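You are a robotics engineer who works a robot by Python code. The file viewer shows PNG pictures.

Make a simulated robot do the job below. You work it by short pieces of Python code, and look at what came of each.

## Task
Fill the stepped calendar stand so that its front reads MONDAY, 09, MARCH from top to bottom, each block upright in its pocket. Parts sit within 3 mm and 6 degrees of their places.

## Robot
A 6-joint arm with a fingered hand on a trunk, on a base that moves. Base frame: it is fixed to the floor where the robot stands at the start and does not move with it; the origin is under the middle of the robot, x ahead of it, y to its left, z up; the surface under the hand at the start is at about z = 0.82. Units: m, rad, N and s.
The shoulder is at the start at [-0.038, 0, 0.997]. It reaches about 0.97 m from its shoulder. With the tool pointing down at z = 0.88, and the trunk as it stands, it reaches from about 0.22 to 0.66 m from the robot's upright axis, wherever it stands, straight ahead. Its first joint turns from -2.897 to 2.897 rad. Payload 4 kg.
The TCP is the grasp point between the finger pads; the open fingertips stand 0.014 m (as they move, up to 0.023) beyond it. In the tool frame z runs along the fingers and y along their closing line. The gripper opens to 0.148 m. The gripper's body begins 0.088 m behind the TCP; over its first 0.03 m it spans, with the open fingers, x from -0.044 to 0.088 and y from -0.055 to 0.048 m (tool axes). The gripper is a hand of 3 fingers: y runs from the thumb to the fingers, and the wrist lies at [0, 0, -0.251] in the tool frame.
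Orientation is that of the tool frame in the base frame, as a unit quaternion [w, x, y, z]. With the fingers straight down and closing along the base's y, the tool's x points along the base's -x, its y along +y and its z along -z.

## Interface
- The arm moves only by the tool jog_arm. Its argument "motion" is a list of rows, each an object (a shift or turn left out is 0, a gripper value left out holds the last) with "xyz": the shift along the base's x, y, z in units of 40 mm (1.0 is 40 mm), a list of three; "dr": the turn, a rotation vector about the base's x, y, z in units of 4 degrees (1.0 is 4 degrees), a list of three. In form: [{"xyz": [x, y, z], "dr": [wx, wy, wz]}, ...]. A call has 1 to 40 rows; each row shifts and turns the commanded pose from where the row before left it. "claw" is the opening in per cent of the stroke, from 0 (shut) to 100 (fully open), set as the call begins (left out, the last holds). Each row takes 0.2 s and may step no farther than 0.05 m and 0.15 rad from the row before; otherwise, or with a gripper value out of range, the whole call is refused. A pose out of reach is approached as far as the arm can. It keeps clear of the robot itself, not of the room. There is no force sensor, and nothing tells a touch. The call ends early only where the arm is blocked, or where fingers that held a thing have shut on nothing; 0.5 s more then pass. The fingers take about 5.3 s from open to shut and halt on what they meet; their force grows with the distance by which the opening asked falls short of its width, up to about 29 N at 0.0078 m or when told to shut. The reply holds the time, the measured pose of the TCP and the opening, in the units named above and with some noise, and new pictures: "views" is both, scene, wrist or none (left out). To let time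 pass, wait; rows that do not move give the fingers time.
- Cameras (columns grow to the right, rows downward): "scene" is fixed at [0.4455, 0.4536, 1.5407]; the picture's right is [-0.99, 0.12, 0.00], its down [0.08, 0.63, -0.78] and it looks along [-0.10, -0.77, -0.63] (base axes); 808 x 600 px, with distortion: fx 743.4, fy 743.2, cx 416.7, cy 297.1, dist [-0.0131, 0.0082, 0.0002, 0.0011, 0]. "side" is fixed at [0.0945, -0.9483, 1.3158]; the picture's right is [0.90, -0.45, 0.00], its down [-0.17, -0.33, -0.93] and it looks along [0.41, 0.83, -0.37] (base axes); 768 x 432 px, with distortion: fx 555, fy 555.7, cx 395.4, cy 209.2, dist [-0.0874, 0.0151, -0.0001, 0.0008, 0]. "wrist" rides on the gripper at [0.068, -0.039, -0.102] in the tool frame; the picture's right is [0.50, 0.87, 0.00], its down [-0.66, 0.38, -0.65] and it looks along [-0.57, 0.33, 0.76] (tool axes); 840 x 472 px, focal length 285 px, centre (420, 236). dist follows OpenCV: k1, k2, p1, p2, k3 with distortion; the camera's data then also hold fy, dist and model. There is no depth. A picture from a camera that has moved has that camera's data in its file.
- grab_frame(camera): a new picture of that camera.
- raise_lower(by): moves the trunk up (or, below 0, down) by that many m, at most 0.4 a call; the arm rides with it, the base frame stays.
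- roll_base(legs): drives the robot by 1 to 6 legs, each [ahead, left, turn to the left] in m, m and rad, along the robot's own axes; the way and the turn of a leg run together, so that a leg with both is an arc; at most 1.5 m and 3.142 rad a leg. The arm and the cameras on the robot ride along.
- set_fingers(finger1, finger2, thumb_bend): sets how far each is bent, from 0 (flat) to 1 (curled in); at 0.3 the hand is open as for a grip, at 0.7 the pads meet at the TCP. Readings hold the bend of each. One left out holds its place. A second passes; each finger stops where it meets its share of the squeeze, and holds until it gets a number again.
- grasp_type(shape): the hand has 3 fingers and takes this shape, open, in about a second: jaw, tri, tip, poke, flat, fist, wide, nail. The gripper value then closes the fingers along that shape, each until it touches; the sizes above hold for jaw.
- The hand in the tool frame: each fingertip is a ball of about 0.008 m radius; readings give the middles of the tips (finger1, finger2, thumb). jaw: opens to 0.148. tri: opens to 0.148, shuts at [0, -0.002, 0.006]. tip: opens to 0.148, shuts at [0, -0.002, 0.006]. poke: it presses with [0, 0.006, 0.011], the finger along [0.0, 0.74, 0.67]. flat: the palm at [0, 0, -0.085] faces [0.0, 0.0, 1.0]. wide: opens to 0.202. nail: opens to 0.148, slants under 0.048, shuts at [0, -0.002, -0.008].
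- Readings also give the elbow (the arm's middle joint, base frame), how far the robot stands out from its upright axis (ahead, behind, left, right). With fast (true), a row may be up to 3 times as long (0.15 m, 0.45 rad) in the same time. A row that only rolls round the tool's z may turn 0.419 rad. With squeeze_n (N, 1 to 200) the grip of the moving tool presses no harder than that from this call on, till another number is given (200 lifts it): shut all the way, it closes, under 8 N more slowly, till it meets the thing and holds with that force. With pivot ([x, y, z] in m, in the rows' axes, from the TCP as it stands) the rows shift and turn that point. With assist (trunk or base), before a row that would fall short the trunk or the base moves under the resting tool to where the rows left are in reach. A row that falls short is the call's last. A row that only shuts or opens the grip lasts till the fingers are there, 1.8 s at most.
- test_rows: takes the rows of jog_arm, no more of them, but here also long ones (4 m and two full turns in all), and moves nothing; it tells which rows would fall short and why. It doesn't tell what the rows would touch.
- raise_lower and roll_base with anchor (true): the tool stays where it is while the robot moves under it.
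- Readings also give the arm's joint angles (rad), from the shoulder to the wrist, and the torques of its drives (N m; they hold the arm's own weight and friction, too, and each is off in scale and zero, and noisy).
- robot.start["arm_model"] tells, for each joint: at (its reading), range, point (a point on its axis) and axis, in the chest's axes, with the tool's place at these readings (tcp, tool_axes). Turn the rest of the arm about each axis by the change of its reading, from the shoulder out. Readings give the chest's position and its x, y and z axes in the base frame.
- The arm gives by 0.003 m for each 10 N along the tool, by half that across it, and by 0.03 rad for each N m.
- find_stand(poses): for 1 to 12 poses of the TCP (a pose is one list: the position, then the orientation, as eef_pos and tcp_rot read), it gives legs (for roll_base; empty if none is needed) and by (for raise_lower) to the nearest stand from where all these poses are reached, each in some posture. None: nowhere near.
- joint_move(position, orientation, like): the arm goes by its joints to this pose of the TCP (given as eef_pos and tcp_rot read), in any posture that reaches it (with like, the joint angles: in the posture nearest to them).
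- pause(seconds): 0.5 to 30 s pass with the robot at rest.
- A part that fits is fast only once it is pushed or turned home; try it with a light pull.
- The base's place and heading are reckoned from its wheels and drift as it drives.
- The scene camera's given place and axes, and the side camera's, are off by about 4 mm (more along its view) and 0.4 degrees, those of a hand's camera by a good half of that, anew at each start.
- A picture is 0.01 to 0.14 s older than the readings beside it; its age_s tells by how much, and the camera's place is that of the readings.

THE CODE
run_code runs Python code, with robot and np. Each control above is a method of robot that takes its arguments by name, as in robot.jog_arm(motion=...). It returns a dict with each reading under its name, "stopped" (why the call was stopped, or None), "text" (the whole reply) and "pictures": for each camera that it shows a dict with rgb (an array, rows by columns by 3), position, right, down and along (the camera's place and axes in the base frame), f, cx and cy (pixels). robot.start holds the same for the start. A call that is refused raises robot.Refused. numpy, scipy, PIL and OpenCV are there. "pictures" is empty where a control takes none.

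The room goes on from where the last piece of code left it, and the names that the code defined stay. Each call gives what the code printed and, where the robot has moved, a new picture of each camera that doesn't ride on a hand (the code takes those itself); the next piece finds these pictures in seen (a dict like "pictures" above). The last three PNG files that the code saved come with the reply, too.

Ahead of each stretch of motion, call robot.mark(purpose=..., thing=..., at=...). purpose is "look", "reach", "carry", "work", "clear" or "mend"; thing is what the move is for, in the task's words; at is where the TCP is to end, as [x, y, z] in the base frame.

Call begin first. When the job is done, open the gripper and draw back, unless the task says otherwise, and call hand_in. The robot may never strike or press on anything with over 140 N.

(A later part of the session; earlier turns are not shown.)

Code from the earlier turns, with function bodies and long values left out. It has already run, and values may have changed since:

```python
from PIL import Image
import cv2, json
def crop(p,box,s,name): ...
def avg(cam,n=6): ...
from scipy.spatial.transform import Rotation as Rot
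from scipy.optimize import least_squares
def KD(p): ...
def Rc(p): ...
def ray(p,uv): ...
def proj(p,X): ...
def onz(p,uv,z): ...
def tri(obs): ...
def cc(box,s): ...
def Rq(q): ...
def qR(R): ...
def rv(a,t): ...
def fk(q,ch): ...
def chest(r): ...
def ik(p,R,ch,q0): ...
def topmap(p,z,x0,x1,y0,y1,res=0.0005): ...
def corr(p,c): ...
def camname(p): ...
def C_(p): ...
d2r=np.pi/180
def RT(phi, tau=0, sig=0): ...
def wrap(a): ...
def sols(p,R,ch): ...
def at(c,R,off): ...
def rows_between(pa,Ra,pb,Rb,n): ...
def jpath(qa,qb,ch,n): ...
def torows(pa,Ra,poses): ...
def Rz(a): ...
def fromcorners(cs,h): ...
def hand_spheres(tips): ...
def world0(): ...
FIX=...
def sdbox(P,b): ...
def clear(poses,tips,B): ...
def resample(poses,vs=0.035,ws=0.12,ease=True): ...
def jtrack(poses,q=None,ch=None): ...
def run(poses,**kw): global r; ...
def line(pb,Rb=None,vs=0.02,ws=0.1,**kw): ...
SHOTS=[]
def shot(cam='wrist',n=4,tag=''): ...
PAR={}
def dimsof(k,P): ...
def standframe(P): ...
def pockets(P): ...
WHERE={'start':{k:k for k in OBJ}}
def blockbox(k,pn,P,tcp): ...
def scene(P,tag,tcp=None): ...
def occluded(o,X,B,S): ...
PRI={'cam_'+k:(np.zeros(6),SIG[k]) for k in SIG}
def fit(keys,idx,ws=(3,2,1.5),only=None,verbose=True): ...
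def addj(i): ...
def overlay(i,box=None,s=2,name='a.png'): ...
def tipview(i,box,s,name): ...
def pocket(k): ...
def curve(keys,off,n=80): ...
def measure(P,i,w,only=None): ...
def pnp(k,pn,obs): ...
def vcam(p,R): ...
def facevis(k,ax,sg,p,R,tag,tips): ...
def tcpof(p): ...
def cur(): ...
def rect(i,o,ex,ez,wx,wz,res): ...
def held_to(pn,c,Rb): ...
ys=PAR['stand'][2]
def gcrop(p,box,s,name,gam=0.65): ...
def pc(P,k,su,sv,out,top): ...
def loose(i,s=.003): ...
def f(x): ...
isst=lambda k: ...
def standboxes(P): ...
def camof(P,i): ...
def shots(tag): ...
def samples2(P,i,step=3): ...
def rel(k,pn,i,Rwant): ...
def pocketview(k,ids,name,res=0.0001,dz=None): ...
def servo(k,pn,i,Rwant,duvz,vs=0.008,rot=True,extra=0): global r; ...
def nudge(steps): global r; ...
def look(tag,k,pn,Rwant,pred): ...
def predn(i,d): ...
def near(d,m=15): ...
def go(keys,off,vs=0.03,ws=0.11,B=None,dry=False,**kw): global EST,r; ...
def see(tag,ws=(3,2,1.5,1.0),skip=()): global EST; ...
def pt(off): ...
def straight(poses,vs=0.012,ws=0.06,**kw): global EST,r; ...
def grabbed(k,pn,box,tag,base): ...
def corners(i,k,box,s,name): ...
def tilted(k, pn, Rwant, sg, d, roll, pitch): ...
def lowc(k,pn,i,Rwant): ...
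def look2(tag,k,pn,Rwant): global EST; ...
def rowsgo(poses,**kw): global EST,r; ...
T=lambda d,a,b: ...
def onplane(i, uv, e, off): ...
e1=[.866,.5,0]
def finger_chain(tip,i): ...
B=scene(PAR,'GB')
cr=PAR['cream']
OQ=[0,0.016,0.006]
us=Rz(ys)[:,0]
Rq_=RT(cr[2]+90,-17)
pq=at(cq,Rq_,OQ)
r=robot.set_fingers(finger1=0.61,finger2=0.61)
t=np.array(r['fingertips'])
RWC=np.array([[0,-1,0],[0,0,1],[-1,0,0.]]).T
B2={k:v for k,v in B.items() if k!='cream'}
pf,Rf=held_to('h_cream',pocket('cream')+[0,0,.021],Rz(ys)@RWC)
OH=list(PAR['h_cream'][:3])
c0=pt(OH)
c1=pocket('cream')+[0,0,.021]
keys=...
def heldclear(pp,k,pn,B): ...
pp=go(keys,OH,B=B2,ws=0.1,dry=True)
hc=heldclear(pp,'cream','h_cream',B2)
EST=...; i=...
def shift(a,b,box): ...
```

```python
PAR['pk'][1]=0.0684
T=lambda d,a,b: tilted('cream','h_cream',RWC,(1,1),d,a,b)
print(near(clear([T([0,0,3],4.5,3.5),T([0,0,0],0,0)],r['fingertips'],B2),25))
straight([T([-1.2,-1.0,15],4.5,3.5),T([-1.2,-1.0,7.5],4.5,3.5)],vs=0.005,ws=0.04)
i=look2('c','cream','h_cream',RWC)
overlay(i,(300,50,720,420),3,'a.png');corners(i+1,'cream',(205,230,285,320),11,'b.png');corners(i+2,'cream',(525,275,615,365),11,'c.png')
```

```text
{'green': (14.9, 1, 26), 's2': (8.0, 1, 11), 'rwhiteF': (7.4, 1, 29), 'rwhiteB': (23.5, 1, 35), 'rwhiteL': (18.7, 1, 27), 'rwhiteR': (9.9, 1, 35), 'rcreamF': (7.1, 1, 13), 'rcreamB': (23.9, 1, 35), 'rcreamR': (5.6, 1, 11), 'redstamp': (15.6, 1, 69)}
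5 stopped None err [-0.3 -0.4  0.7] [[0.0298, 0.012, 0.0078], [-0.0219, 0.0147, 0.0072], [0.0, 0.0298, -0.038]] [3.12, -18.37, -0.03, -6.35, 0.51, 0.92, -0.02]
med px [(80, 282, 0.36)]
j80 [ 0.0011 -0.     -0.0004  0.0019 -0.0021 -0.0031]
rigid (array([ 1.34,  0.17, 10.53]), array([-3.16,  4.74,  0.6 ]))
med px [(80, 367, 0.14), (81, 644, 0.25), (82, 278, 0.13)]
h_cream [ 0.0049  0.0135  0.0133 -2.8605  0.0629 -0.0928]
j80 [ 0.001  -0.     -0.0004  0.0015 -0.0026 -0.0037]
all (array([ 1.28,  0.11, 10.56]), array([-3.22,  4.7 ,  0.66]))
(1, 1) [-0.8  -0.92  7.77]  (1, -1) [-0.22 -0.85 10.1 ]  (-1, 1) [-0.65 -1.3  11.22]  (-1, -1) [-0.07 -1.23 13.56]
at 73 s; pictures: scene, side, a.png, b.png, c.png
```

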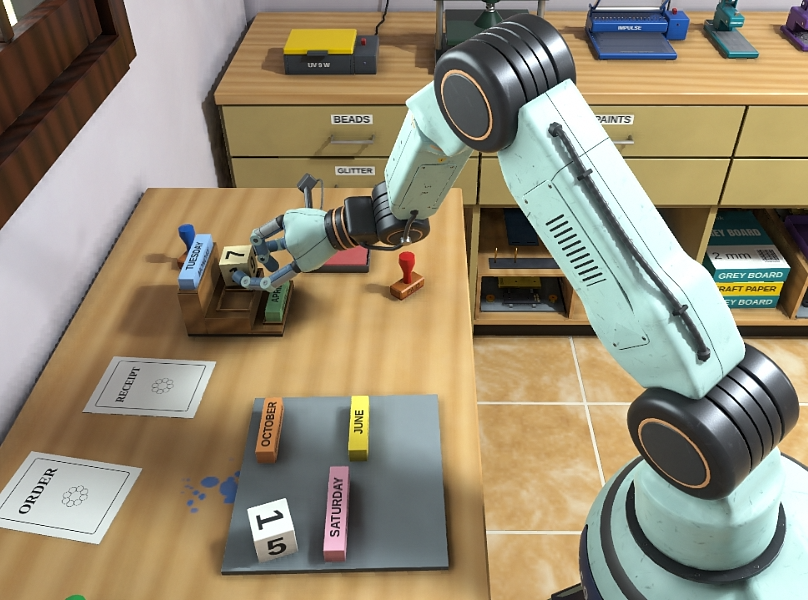

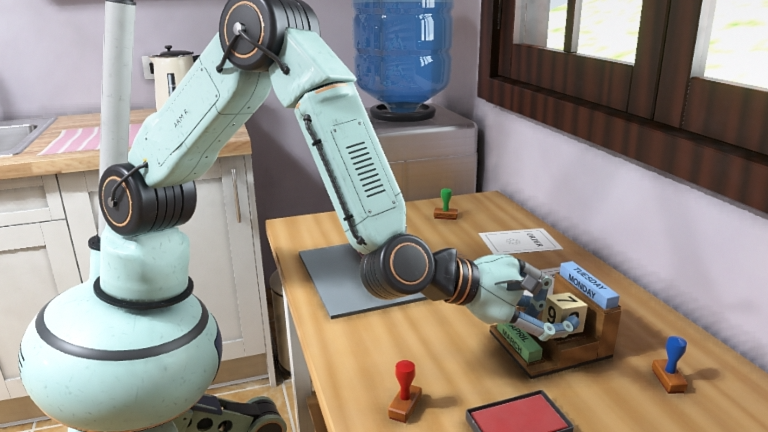

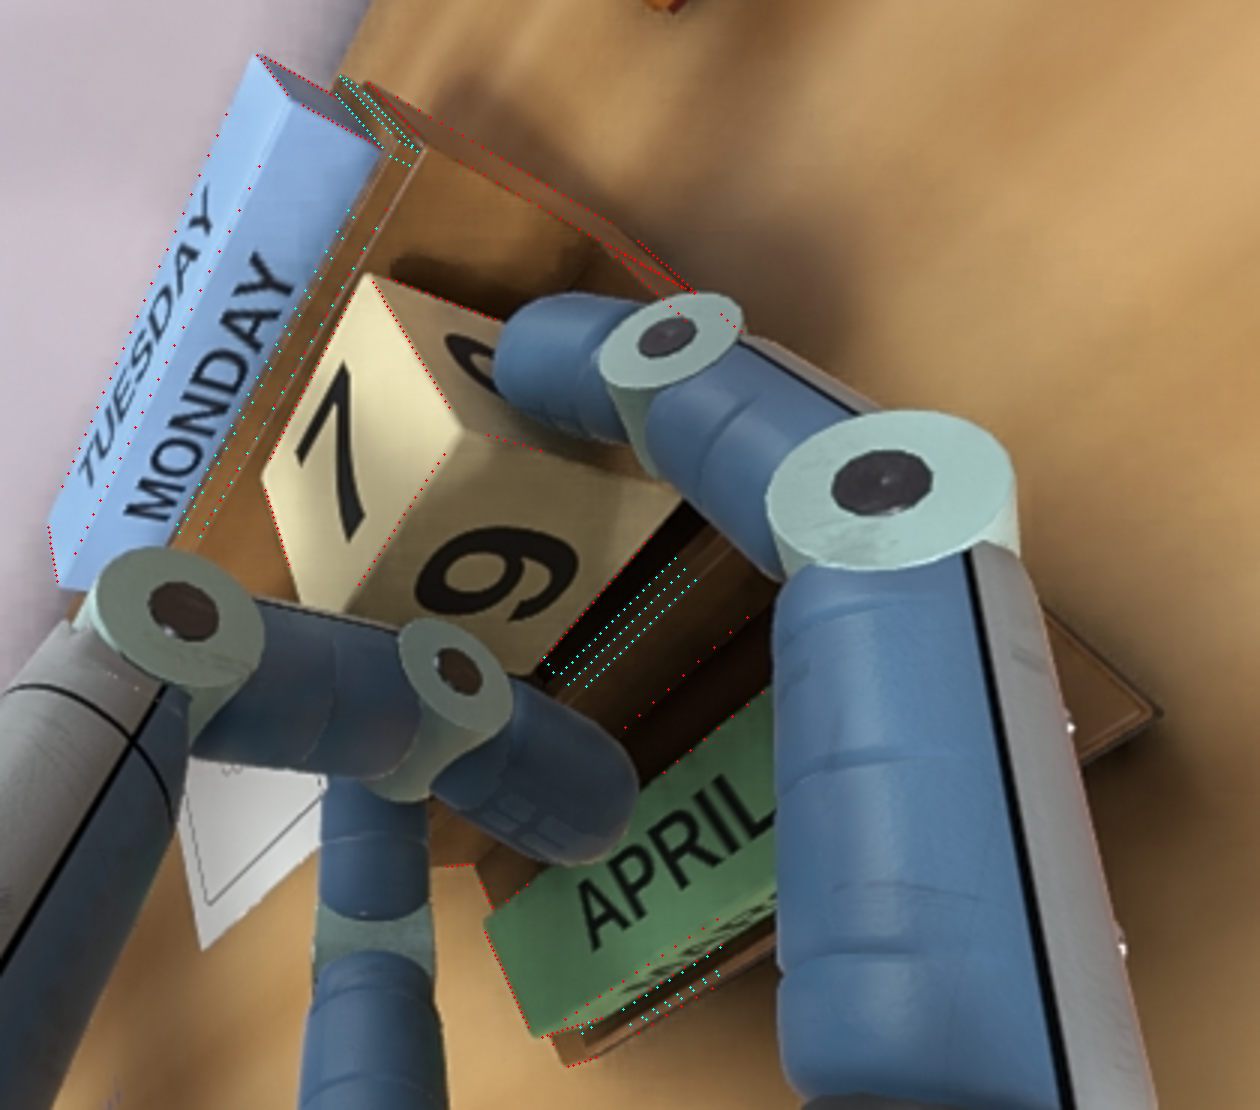

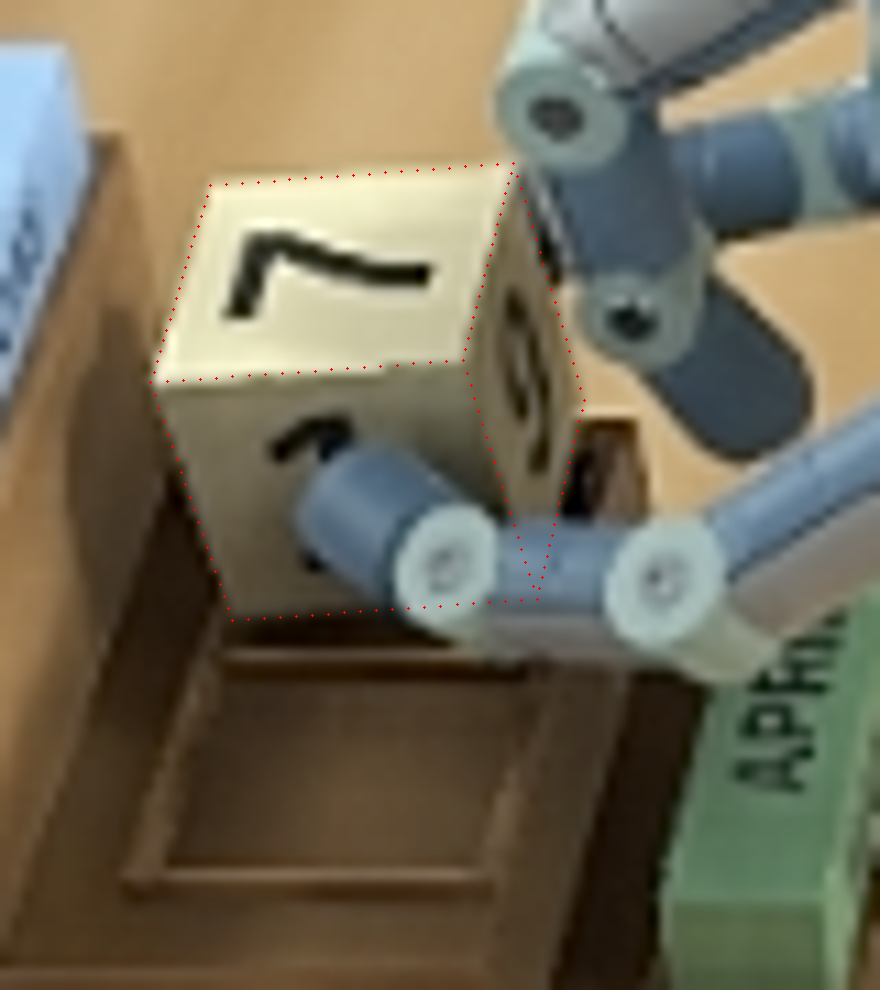

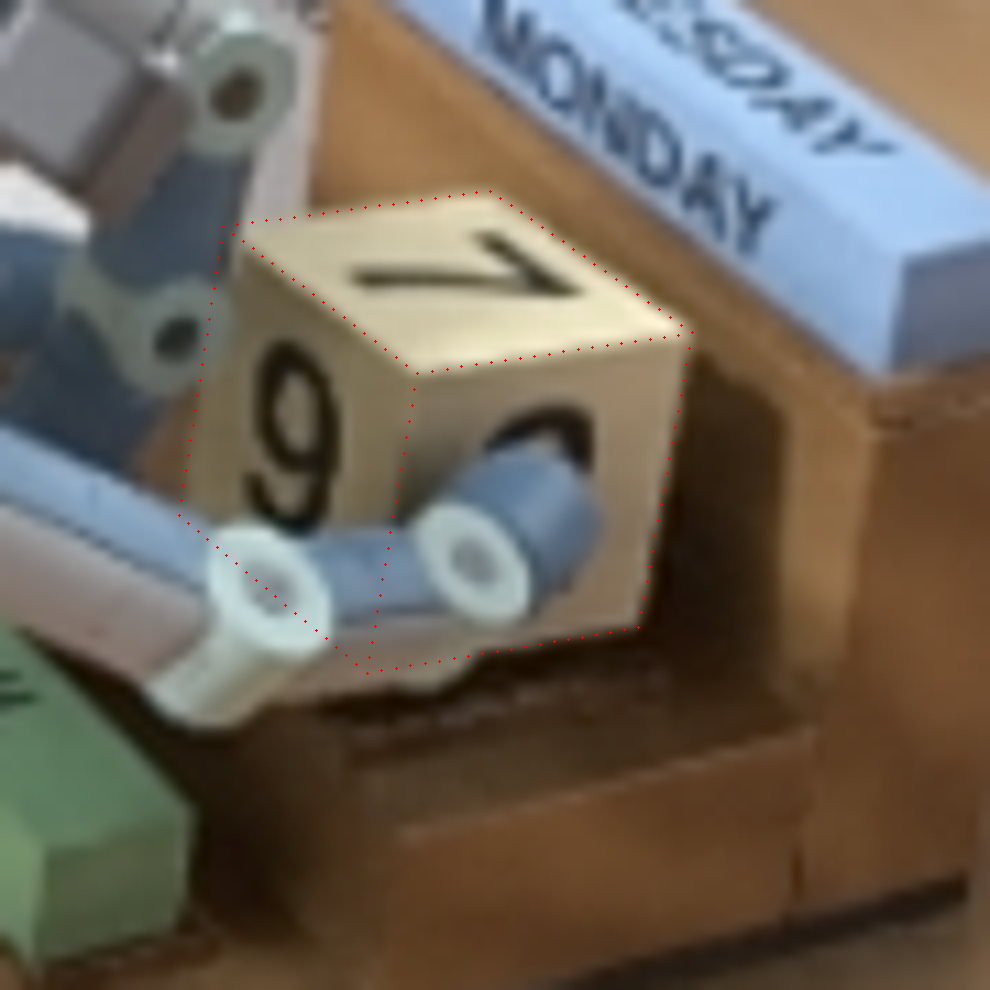

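```python
rowsgo([T([-0.7,-0.8,6],4.7,3.3),T([-0.6,-0.6,4.3],4.7,3.3),T([-0.25,-0.1,3.6],4.7,3.3),T([0.05,0.25,3.3],4.7,3.3)])
i=look2('c','cream','h_cream',RWC)
corners(i+1,'cream',(205,230,285,320),11,'b.png');corners(i+2,'cream',(525,275,615,365),11,'c.png')
```

```text
stopped None [[0.0298, 0.012, 0.0078], [-0.0219, 0.0147, 0.0072], [0.0, 0.0298, -0.038]] [3.13, -19.07, -0.12, -5.98, 0.5, 0.9, -0.01]
med px [(83, 310, 0.53)]
j83 [ 0.0016 -0.0009  0.0008  0.0007 -0.0025 -0.0035]
rigid (array([1.11, 1.77, 5.39]), array([-3.52,  4.73, -0.12]))
med px [(83, 365, 0.13), (84, 637, 0.25), (85, 274, 0.13)]
h_cream [ 0.0049  0.0136  0.0133 -2.8619  0.0605 -0.0951]
j83 [ 0.0016 -0.0008  0.0005  0.0028 -0.0047 -0.0035]
all (array([1.14, 1.81, 5.36]), array([-3.41,  4.8 , -0.05]))
(1, 1) [-0.72  0.46  2.47]  (1, -1) [-0.66  0.53  4.96]  (-1, 1) [-0.58  0.6   5.98]  (-1, -1) [-0.51  0.68  8.48]
at 74 s; pictures: scene, side, b.png, c.png
```

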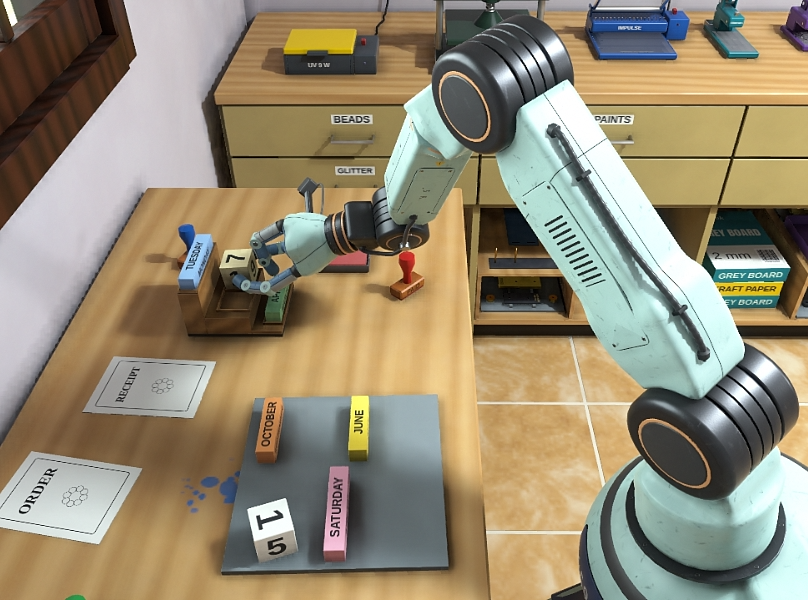

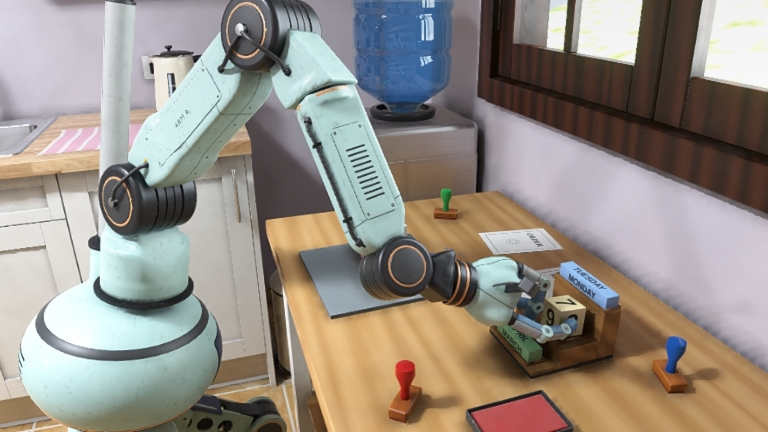

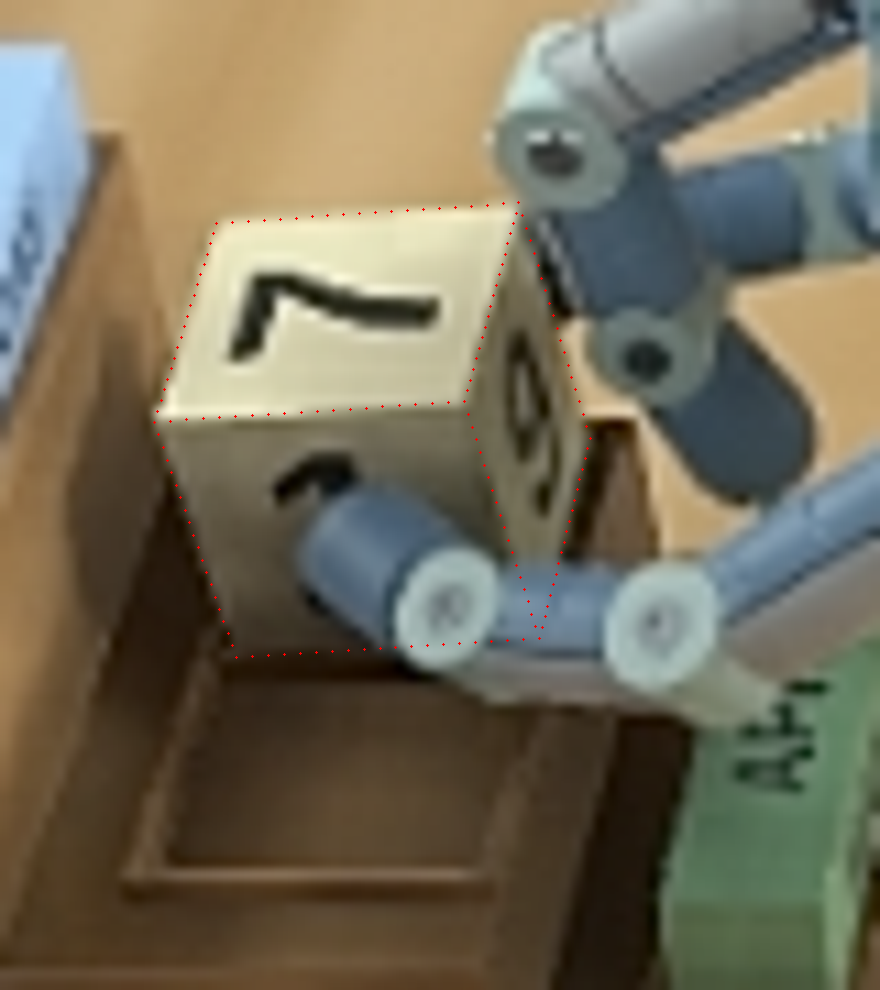

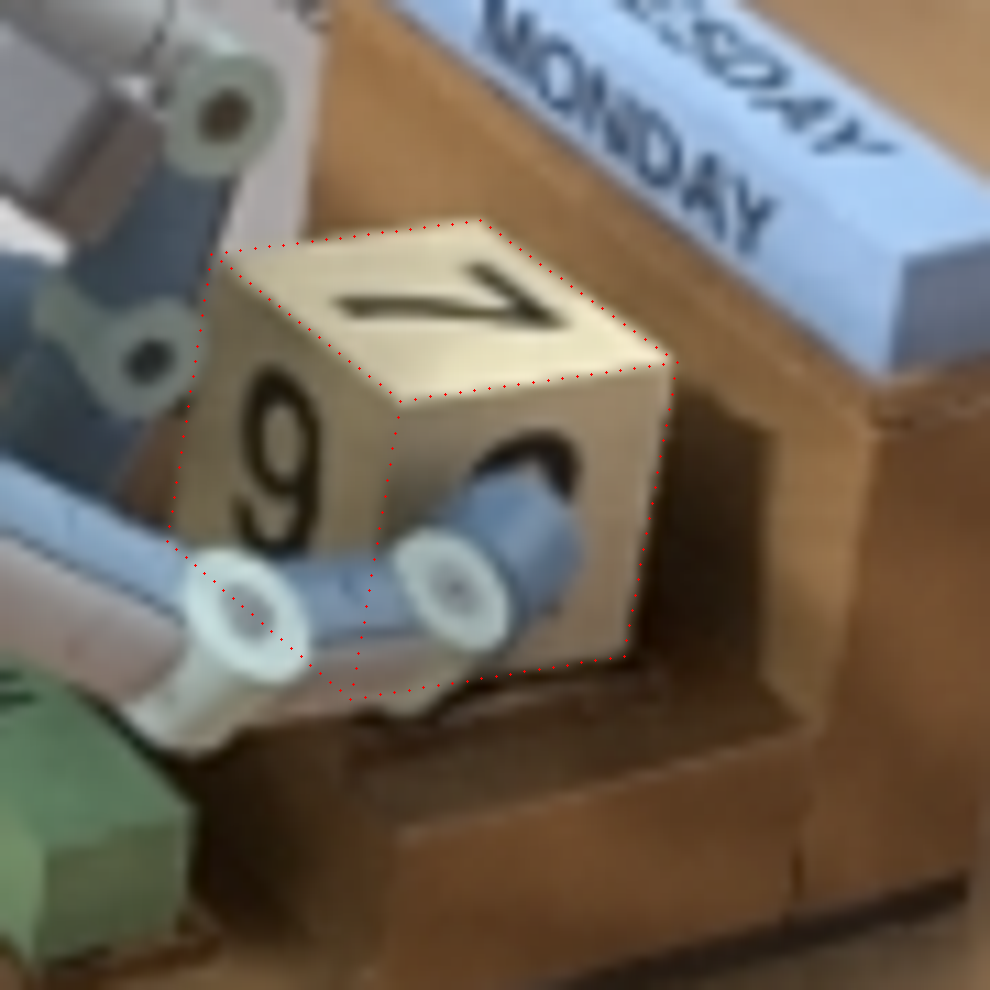

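```python
rowsgo([T([0.0,0.3,2.5],4.8,3.0),T([0.25,0.2,2.3],4.6,1.5),T([0.25,0.1,1.9],3.8,0.4),T([0.2,0,1.5],2.4,0),T([0.1,0,1.0],1.0,0),T([0.0,0,0.6],0.2,0)])
i=look2('c','cream','h_cream',RWC)
corners(i+1,'cream',(205,230,285,320),11,'b.png');corners(i+2,'cream',(525,275,615,365),11,'c.png')
to=[[.039,.021,.007],[-.031,.019,.007],r['fingertips'][2]]; print(near(clear([EST],to,B2),20))
```

```text
stopped None [[0.0306, 0.0124, 0.0084], [-0.0219, 0.0147, 0.0072], [0.0005, 0.0273, -0.0379]] [3.75, -19.28, -0.21, -5.35, 0.44, 1.02, -0.03]
med px [(86, 271, 0.31)]
j86 [ 0.001  -0.0009  0.0005 -0.0015 -0.0027  0.0005]
rigid (array([ 0.44, -0.34,  0.85]), array([-0.11,  0.15,  0.19]))
med px [(86, 347, 0.15), (87, 640, 0.25), (88, 275, 0.13)]
h_cream [ 0.0047  0.0137  0.0137 -2.8604  0.0607 -0.0891]
j86 [ 0.001  -0.0007 -0.      0.002  -0.0063 -0.0008]
all (array([ 0.68, -0.18,  0.7 ]), array([-0.16, -0.06, -0.08]))
(1, 1) [ 0.73 -0.27  0.67]  (1, -1) [ 0.68 -0.27  0.78]  (-1, 1) [ 0.73 -0.21  0.62]  (-1, -1) [ 0.68 -0.21  0.74]  
{'green': (13.4, 0, 26), 's2': (5.2, 0, 13), 'rwhiteF': (4.6, 0, 29), 'rwhiteL': (13.2, 0, 28), 'rwhiteR': (10.8, 0, 35), 'rcreamF': (9.6, 0, 15), 'rcreamR': (6.1, 0, 17), 'redstamp': (16.4, 0, 69)}
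at 75 s; pictures: scene, side, b.png, c.png
```

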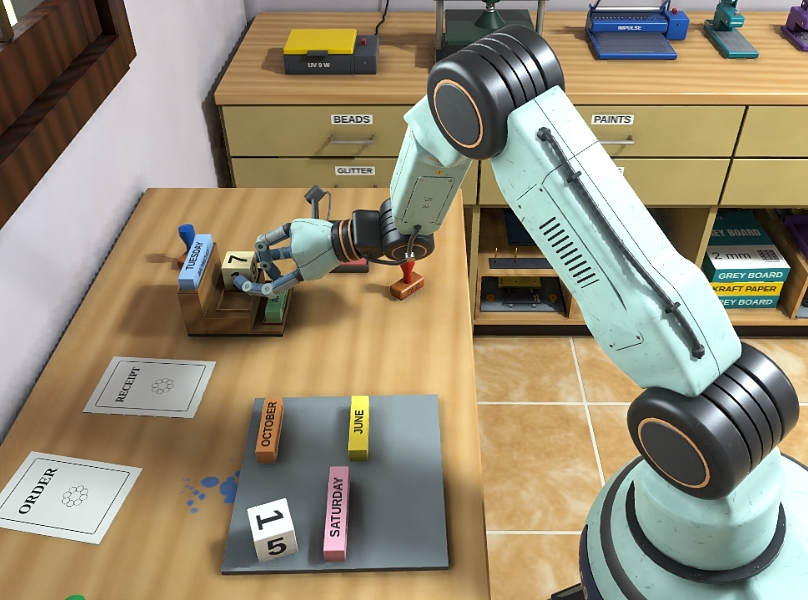

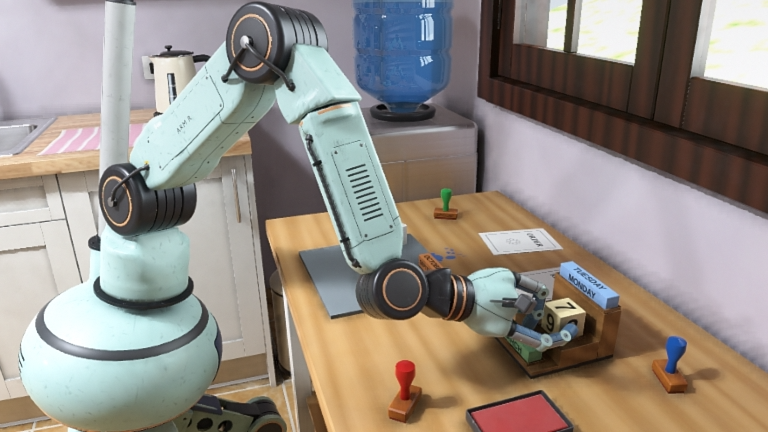

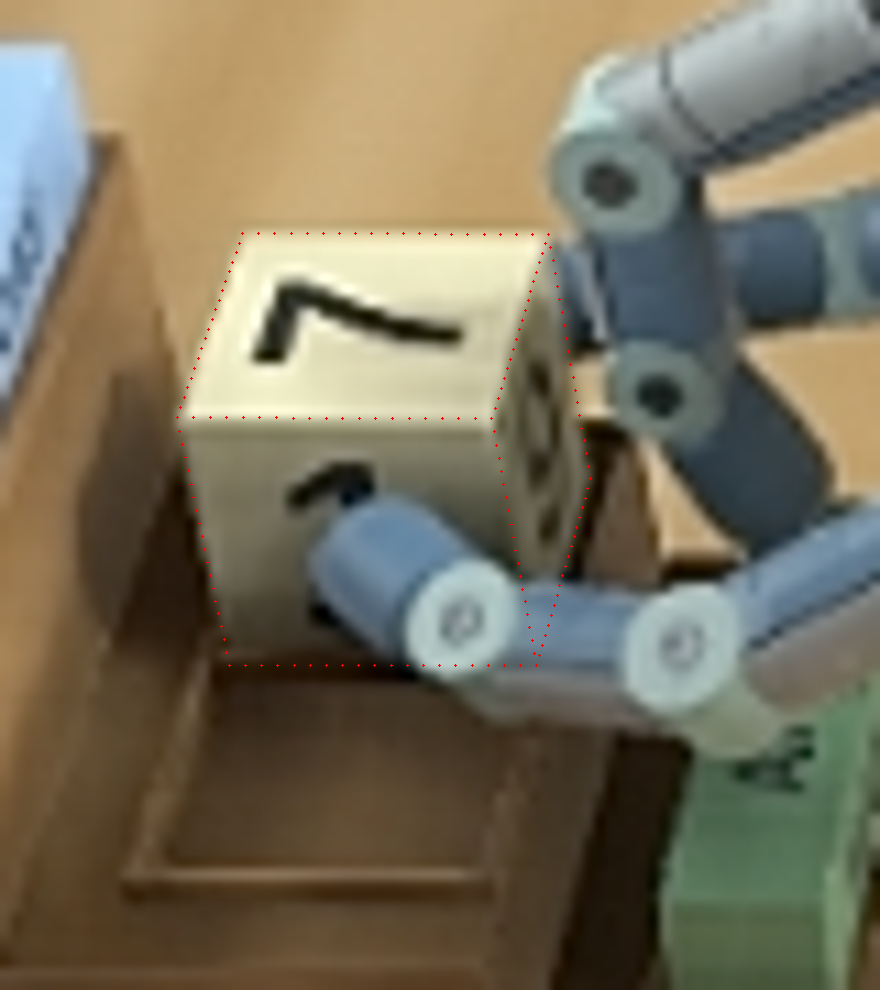

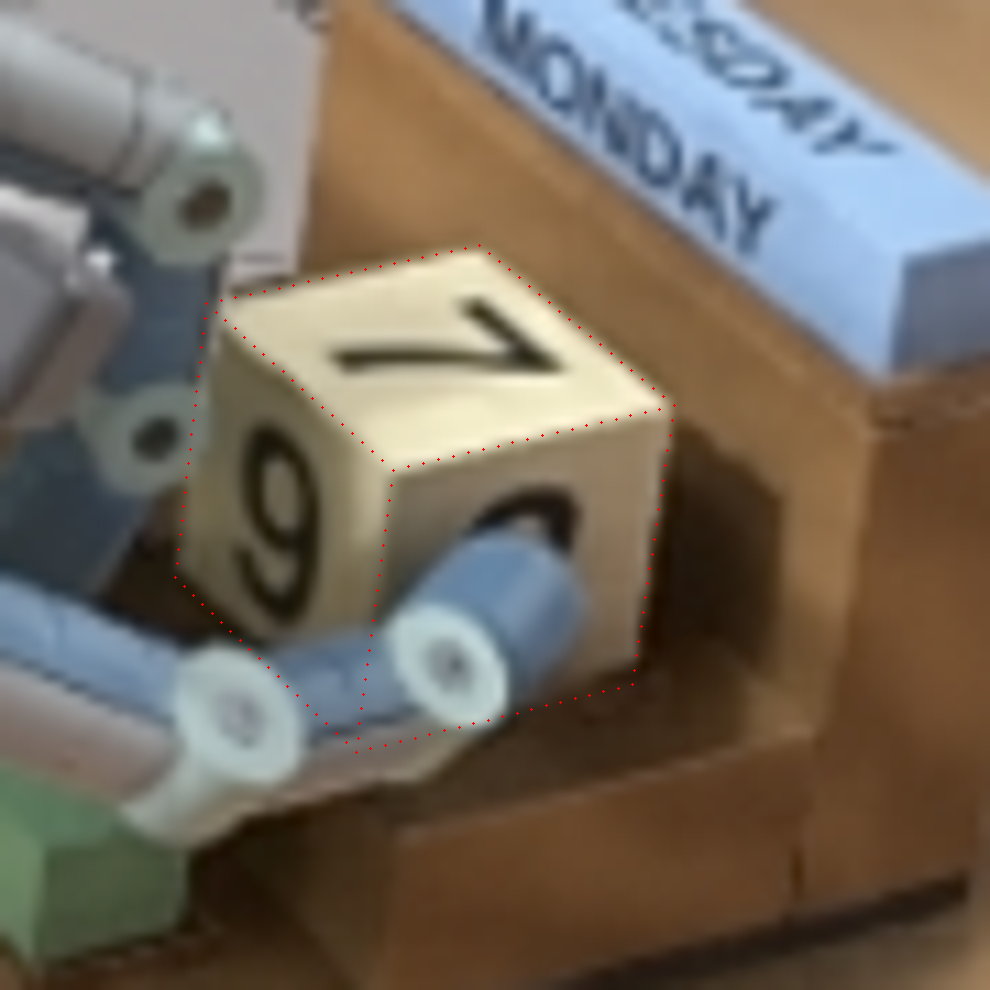

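```python
robot.mark(purpose='clear',thing='day block (9)',at=[0.54,-0.36,0.97])
r=robot.set_fingers(finger1=0.49,finger2=0.545); print(r['fingertips'],r['bend'])
o,R=standframe(PAR)
PAR['p_cream']=np.r_[pocket('cream')+[0,0,.021],Rot.from_matrix(R).as_rotvec()]; PRI['p_cream']=(PAR['p_cream'].copy(),np.r_[[.003]*3,[.05]*3])
WHERE['GBC']={**WHERE['GB'],'cream':'p_cream'}
i=see('GBC',skip=('cream',))
fit(['p_cream','j%d'%i],[i,i+1,i+2],ws=(2,1.5,1)); print(rel('cream','p_cream',i,np.eye(3))); EST=camof(PAR,i)[1]
B=scene(PAR,'GBC'); c0=pt(OQ); ea=Rot.from_matrix(EST[1]@RT(ys,73).T).as_rotvec()/d2r; print(ea)
def angles(R,x0):
    return least_squares(lambda a:Rot.from_matrix(RT(*a)@R.T).as_rotvec(),x0).x
a0=angles(EST[1],[ys,73,0]); print(a0)
keys=[[0,*c0,*a0],[1,*(c0-0.022*us+[0,0,0.035]),a0[0],a0[1]-4,a0[2]],[2.5,0.54,-0.38,0.96,15,45,0]]
pp=go(keys,OQ,B=B,dry=True)
```

```text
[[0.0408, 0.0234, 0.0061], [-0.0331, 0.019, 0.0061], [0.0001, 0.0283, -0.0377]] [0.49, 0.54, 1.0]
med px [(89, 299, 0.34)]
j89 [ 0.001  -0.0009  0.0005 -0.0011 -0.0032  0.0008]
med px [(89, 389, 0.22), (90, 621, 0.25), (91, 274, 0.13)]
p_cream [ 0.6005 -0.4647  0.8781  0.0057  0.0013 -0.1321]
j89 [ 0.0011 -0.0008  0.      0.0018 -0.0048  0.0005]
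(array([ 0.35, -0.61,  0.26]), array([0.32, 0.1 , 0.08]))
[ 1.5126 -1.2002 -3.792 ]
[-17.3307  73.8448  -6.0886]
9 q min [60. 20. 99. 65. 56. 34.  0.] max [ 63.  35. 110. 122.  63.  69.   0.] step 10.0
{'cream': (6.4, 0, 17)}
every row is in reach
at 76 s; pictures: scene, side
```

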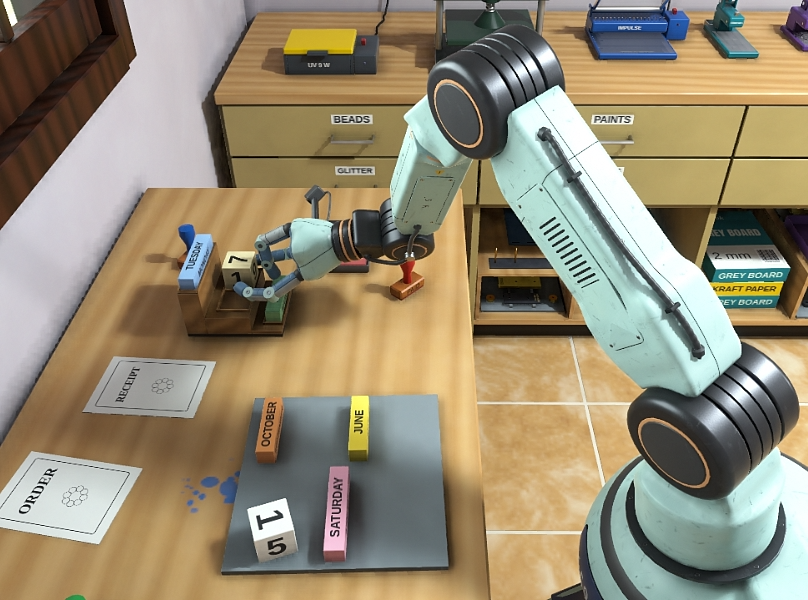

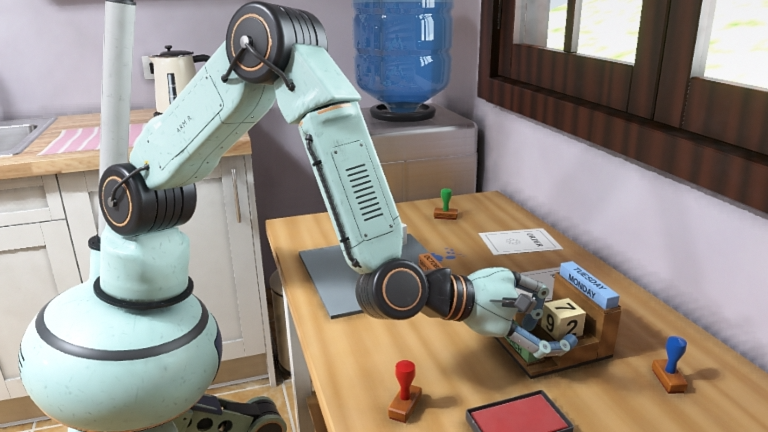

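```python
go(keys,OQ)
wh=PAR['white']; robot.mark(purpose='reach',thing='day block (0)',at=[float(wh[0]+.019),float(wh[1]+.004),0.866])
r=robot.set_fingers(finger1=0.56,finger2=0.56,thumb_bend=0.05); print(r['fingertips'],r['bend'])
OW=[0,-0.019,0.012]; c0=pt(OW)
keys=[[0,*c0,15,45,0],[1,0.55,-0.22,0.98,90,10,0],[2,wh[0],wh[1],0.915,180+wh[2],0,0]]
go(keys,OW,B=B,ws=0.14)
print(r['bend'])
i=see('GBC')
overlay(i,None,1.7,'a.png');crop(SHOTS[i+1],(170,380,400,600),4.5,'b.png');crop(SHOTS[i+2],(330,130,470,270),7,'c.png')
```

```text
9 q min [60. 20. 99. 65. 56. 34.  0.] max [ 63.  35. 110. 122.  63.  69.   0.] step 10.0
every row is in reach
stopped None err [-1.3  1.3 -0.4] [ 0.09  0.25 -0.11] [61. 20. 99. 64. 62. 69.] [[0.0408, 0.0234, 0.0061], [-0.0331, 0.019, 0.0061], [0.0001, 0.0287, -0.0379]]
[[0.0294, 0.0168, 0.0055], [-0.0301, 0.0169, 0.0059], [0.0002, -0.0262, 0.0112]] [0.56, 0.56, 0.36]
25 q min [  4.   7.  84.   1.  56. -16.   0.] max [ 61.  20. 106.  61.  77.  72.   0.] step 7.0
{}
every row is in reach
stopped None err [-0.1 -1.   0. ] [ 0.22 -0.06 -0.  ] [  4.   6. 106.   1.  56. -16.] [[0.0294, 0.0168, 0.0055], [-0.0301, 0.0169, 0.0059], [-0.0002, -0.1144, -0.0148]]
[0.56, 0.56, 0.19]
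med px [(92, 372, 0.16)]
j92 [ 0.0002  0.0012  0.0001  0.0002  0.0026 -0.0018]
at 85 s; pictures: scene, side, a.png, b.png, c.png
```

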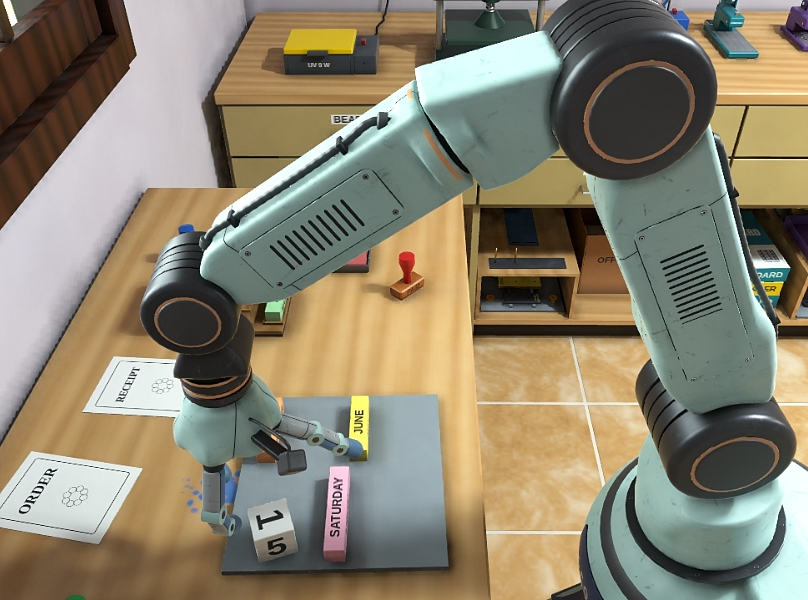

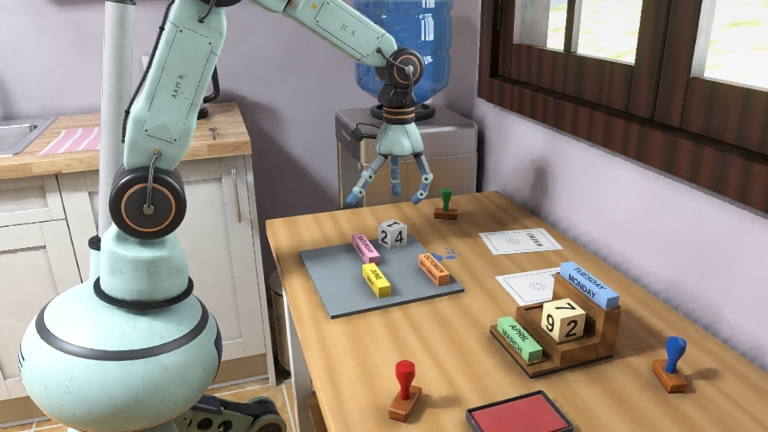

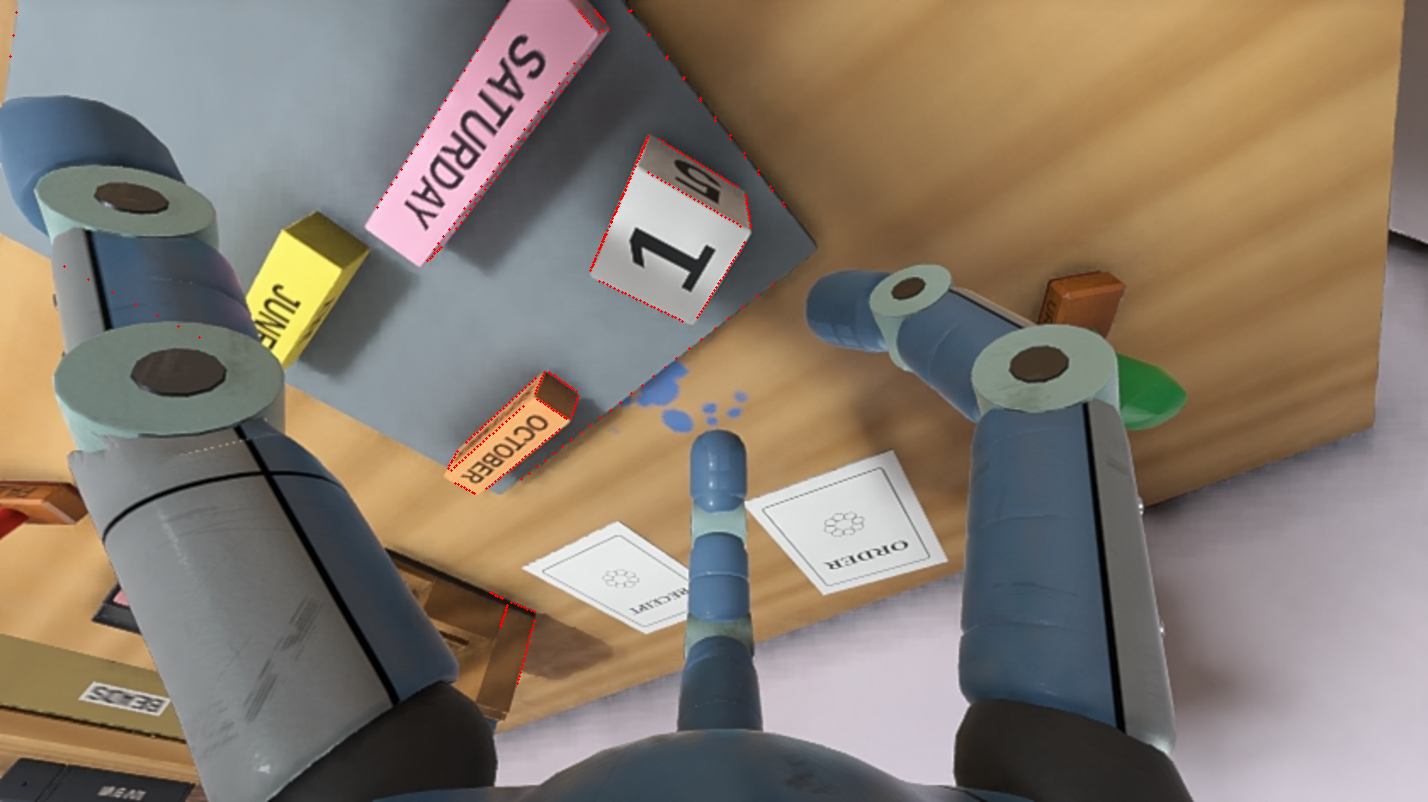

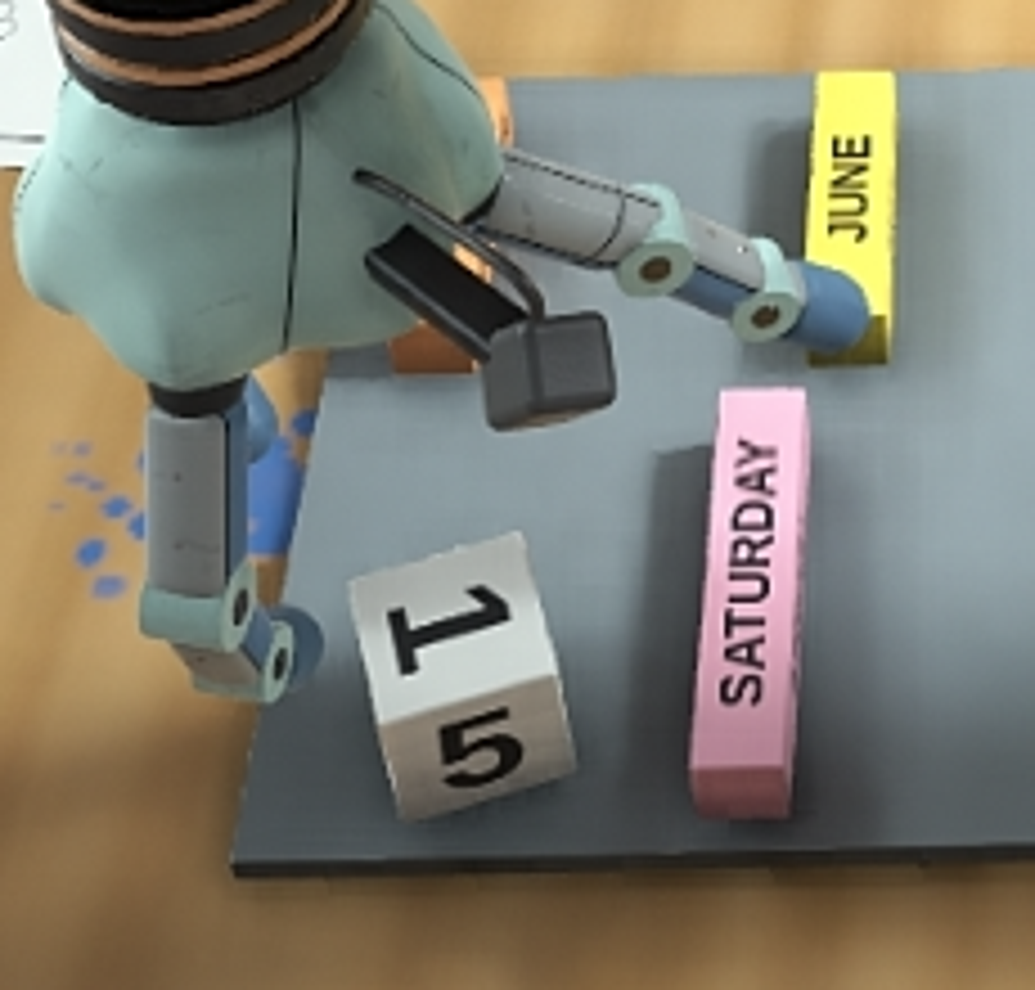

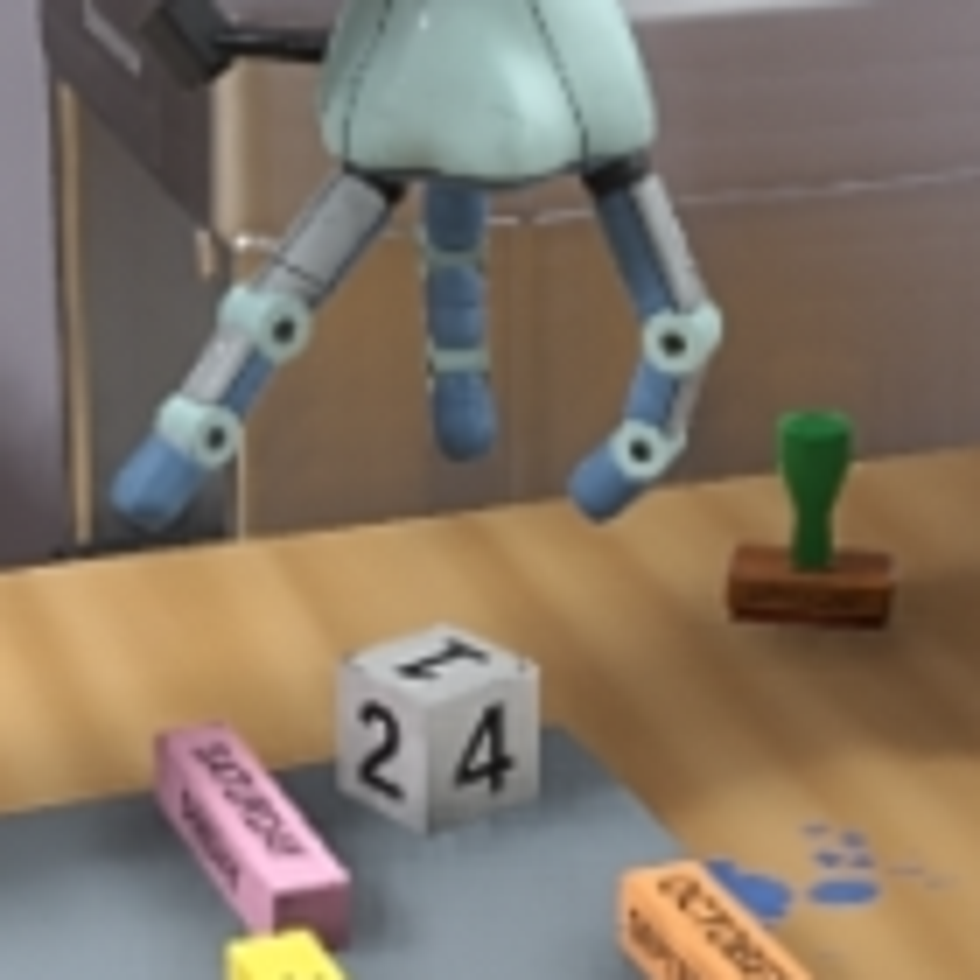

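```python
r=robot.grasp_type(shape='flat'); print(r['fingertips'],r['bend'])
w=avg('wrist',1);d_=avg('side',2)
Image.fromarray(w['rgb']).save('a.png');crop(d_,(330,130,470,270),7,'c.png')
```

```text
[[0.0149, 0.0127, 0.0152], [-0.0163, 0.0099, 0.0148], [0.0001, 0.0276, -0.0055]] [0.6, 0.6, 0.77]
at 86 s; pictures: scene, side, a.png, c.png
```

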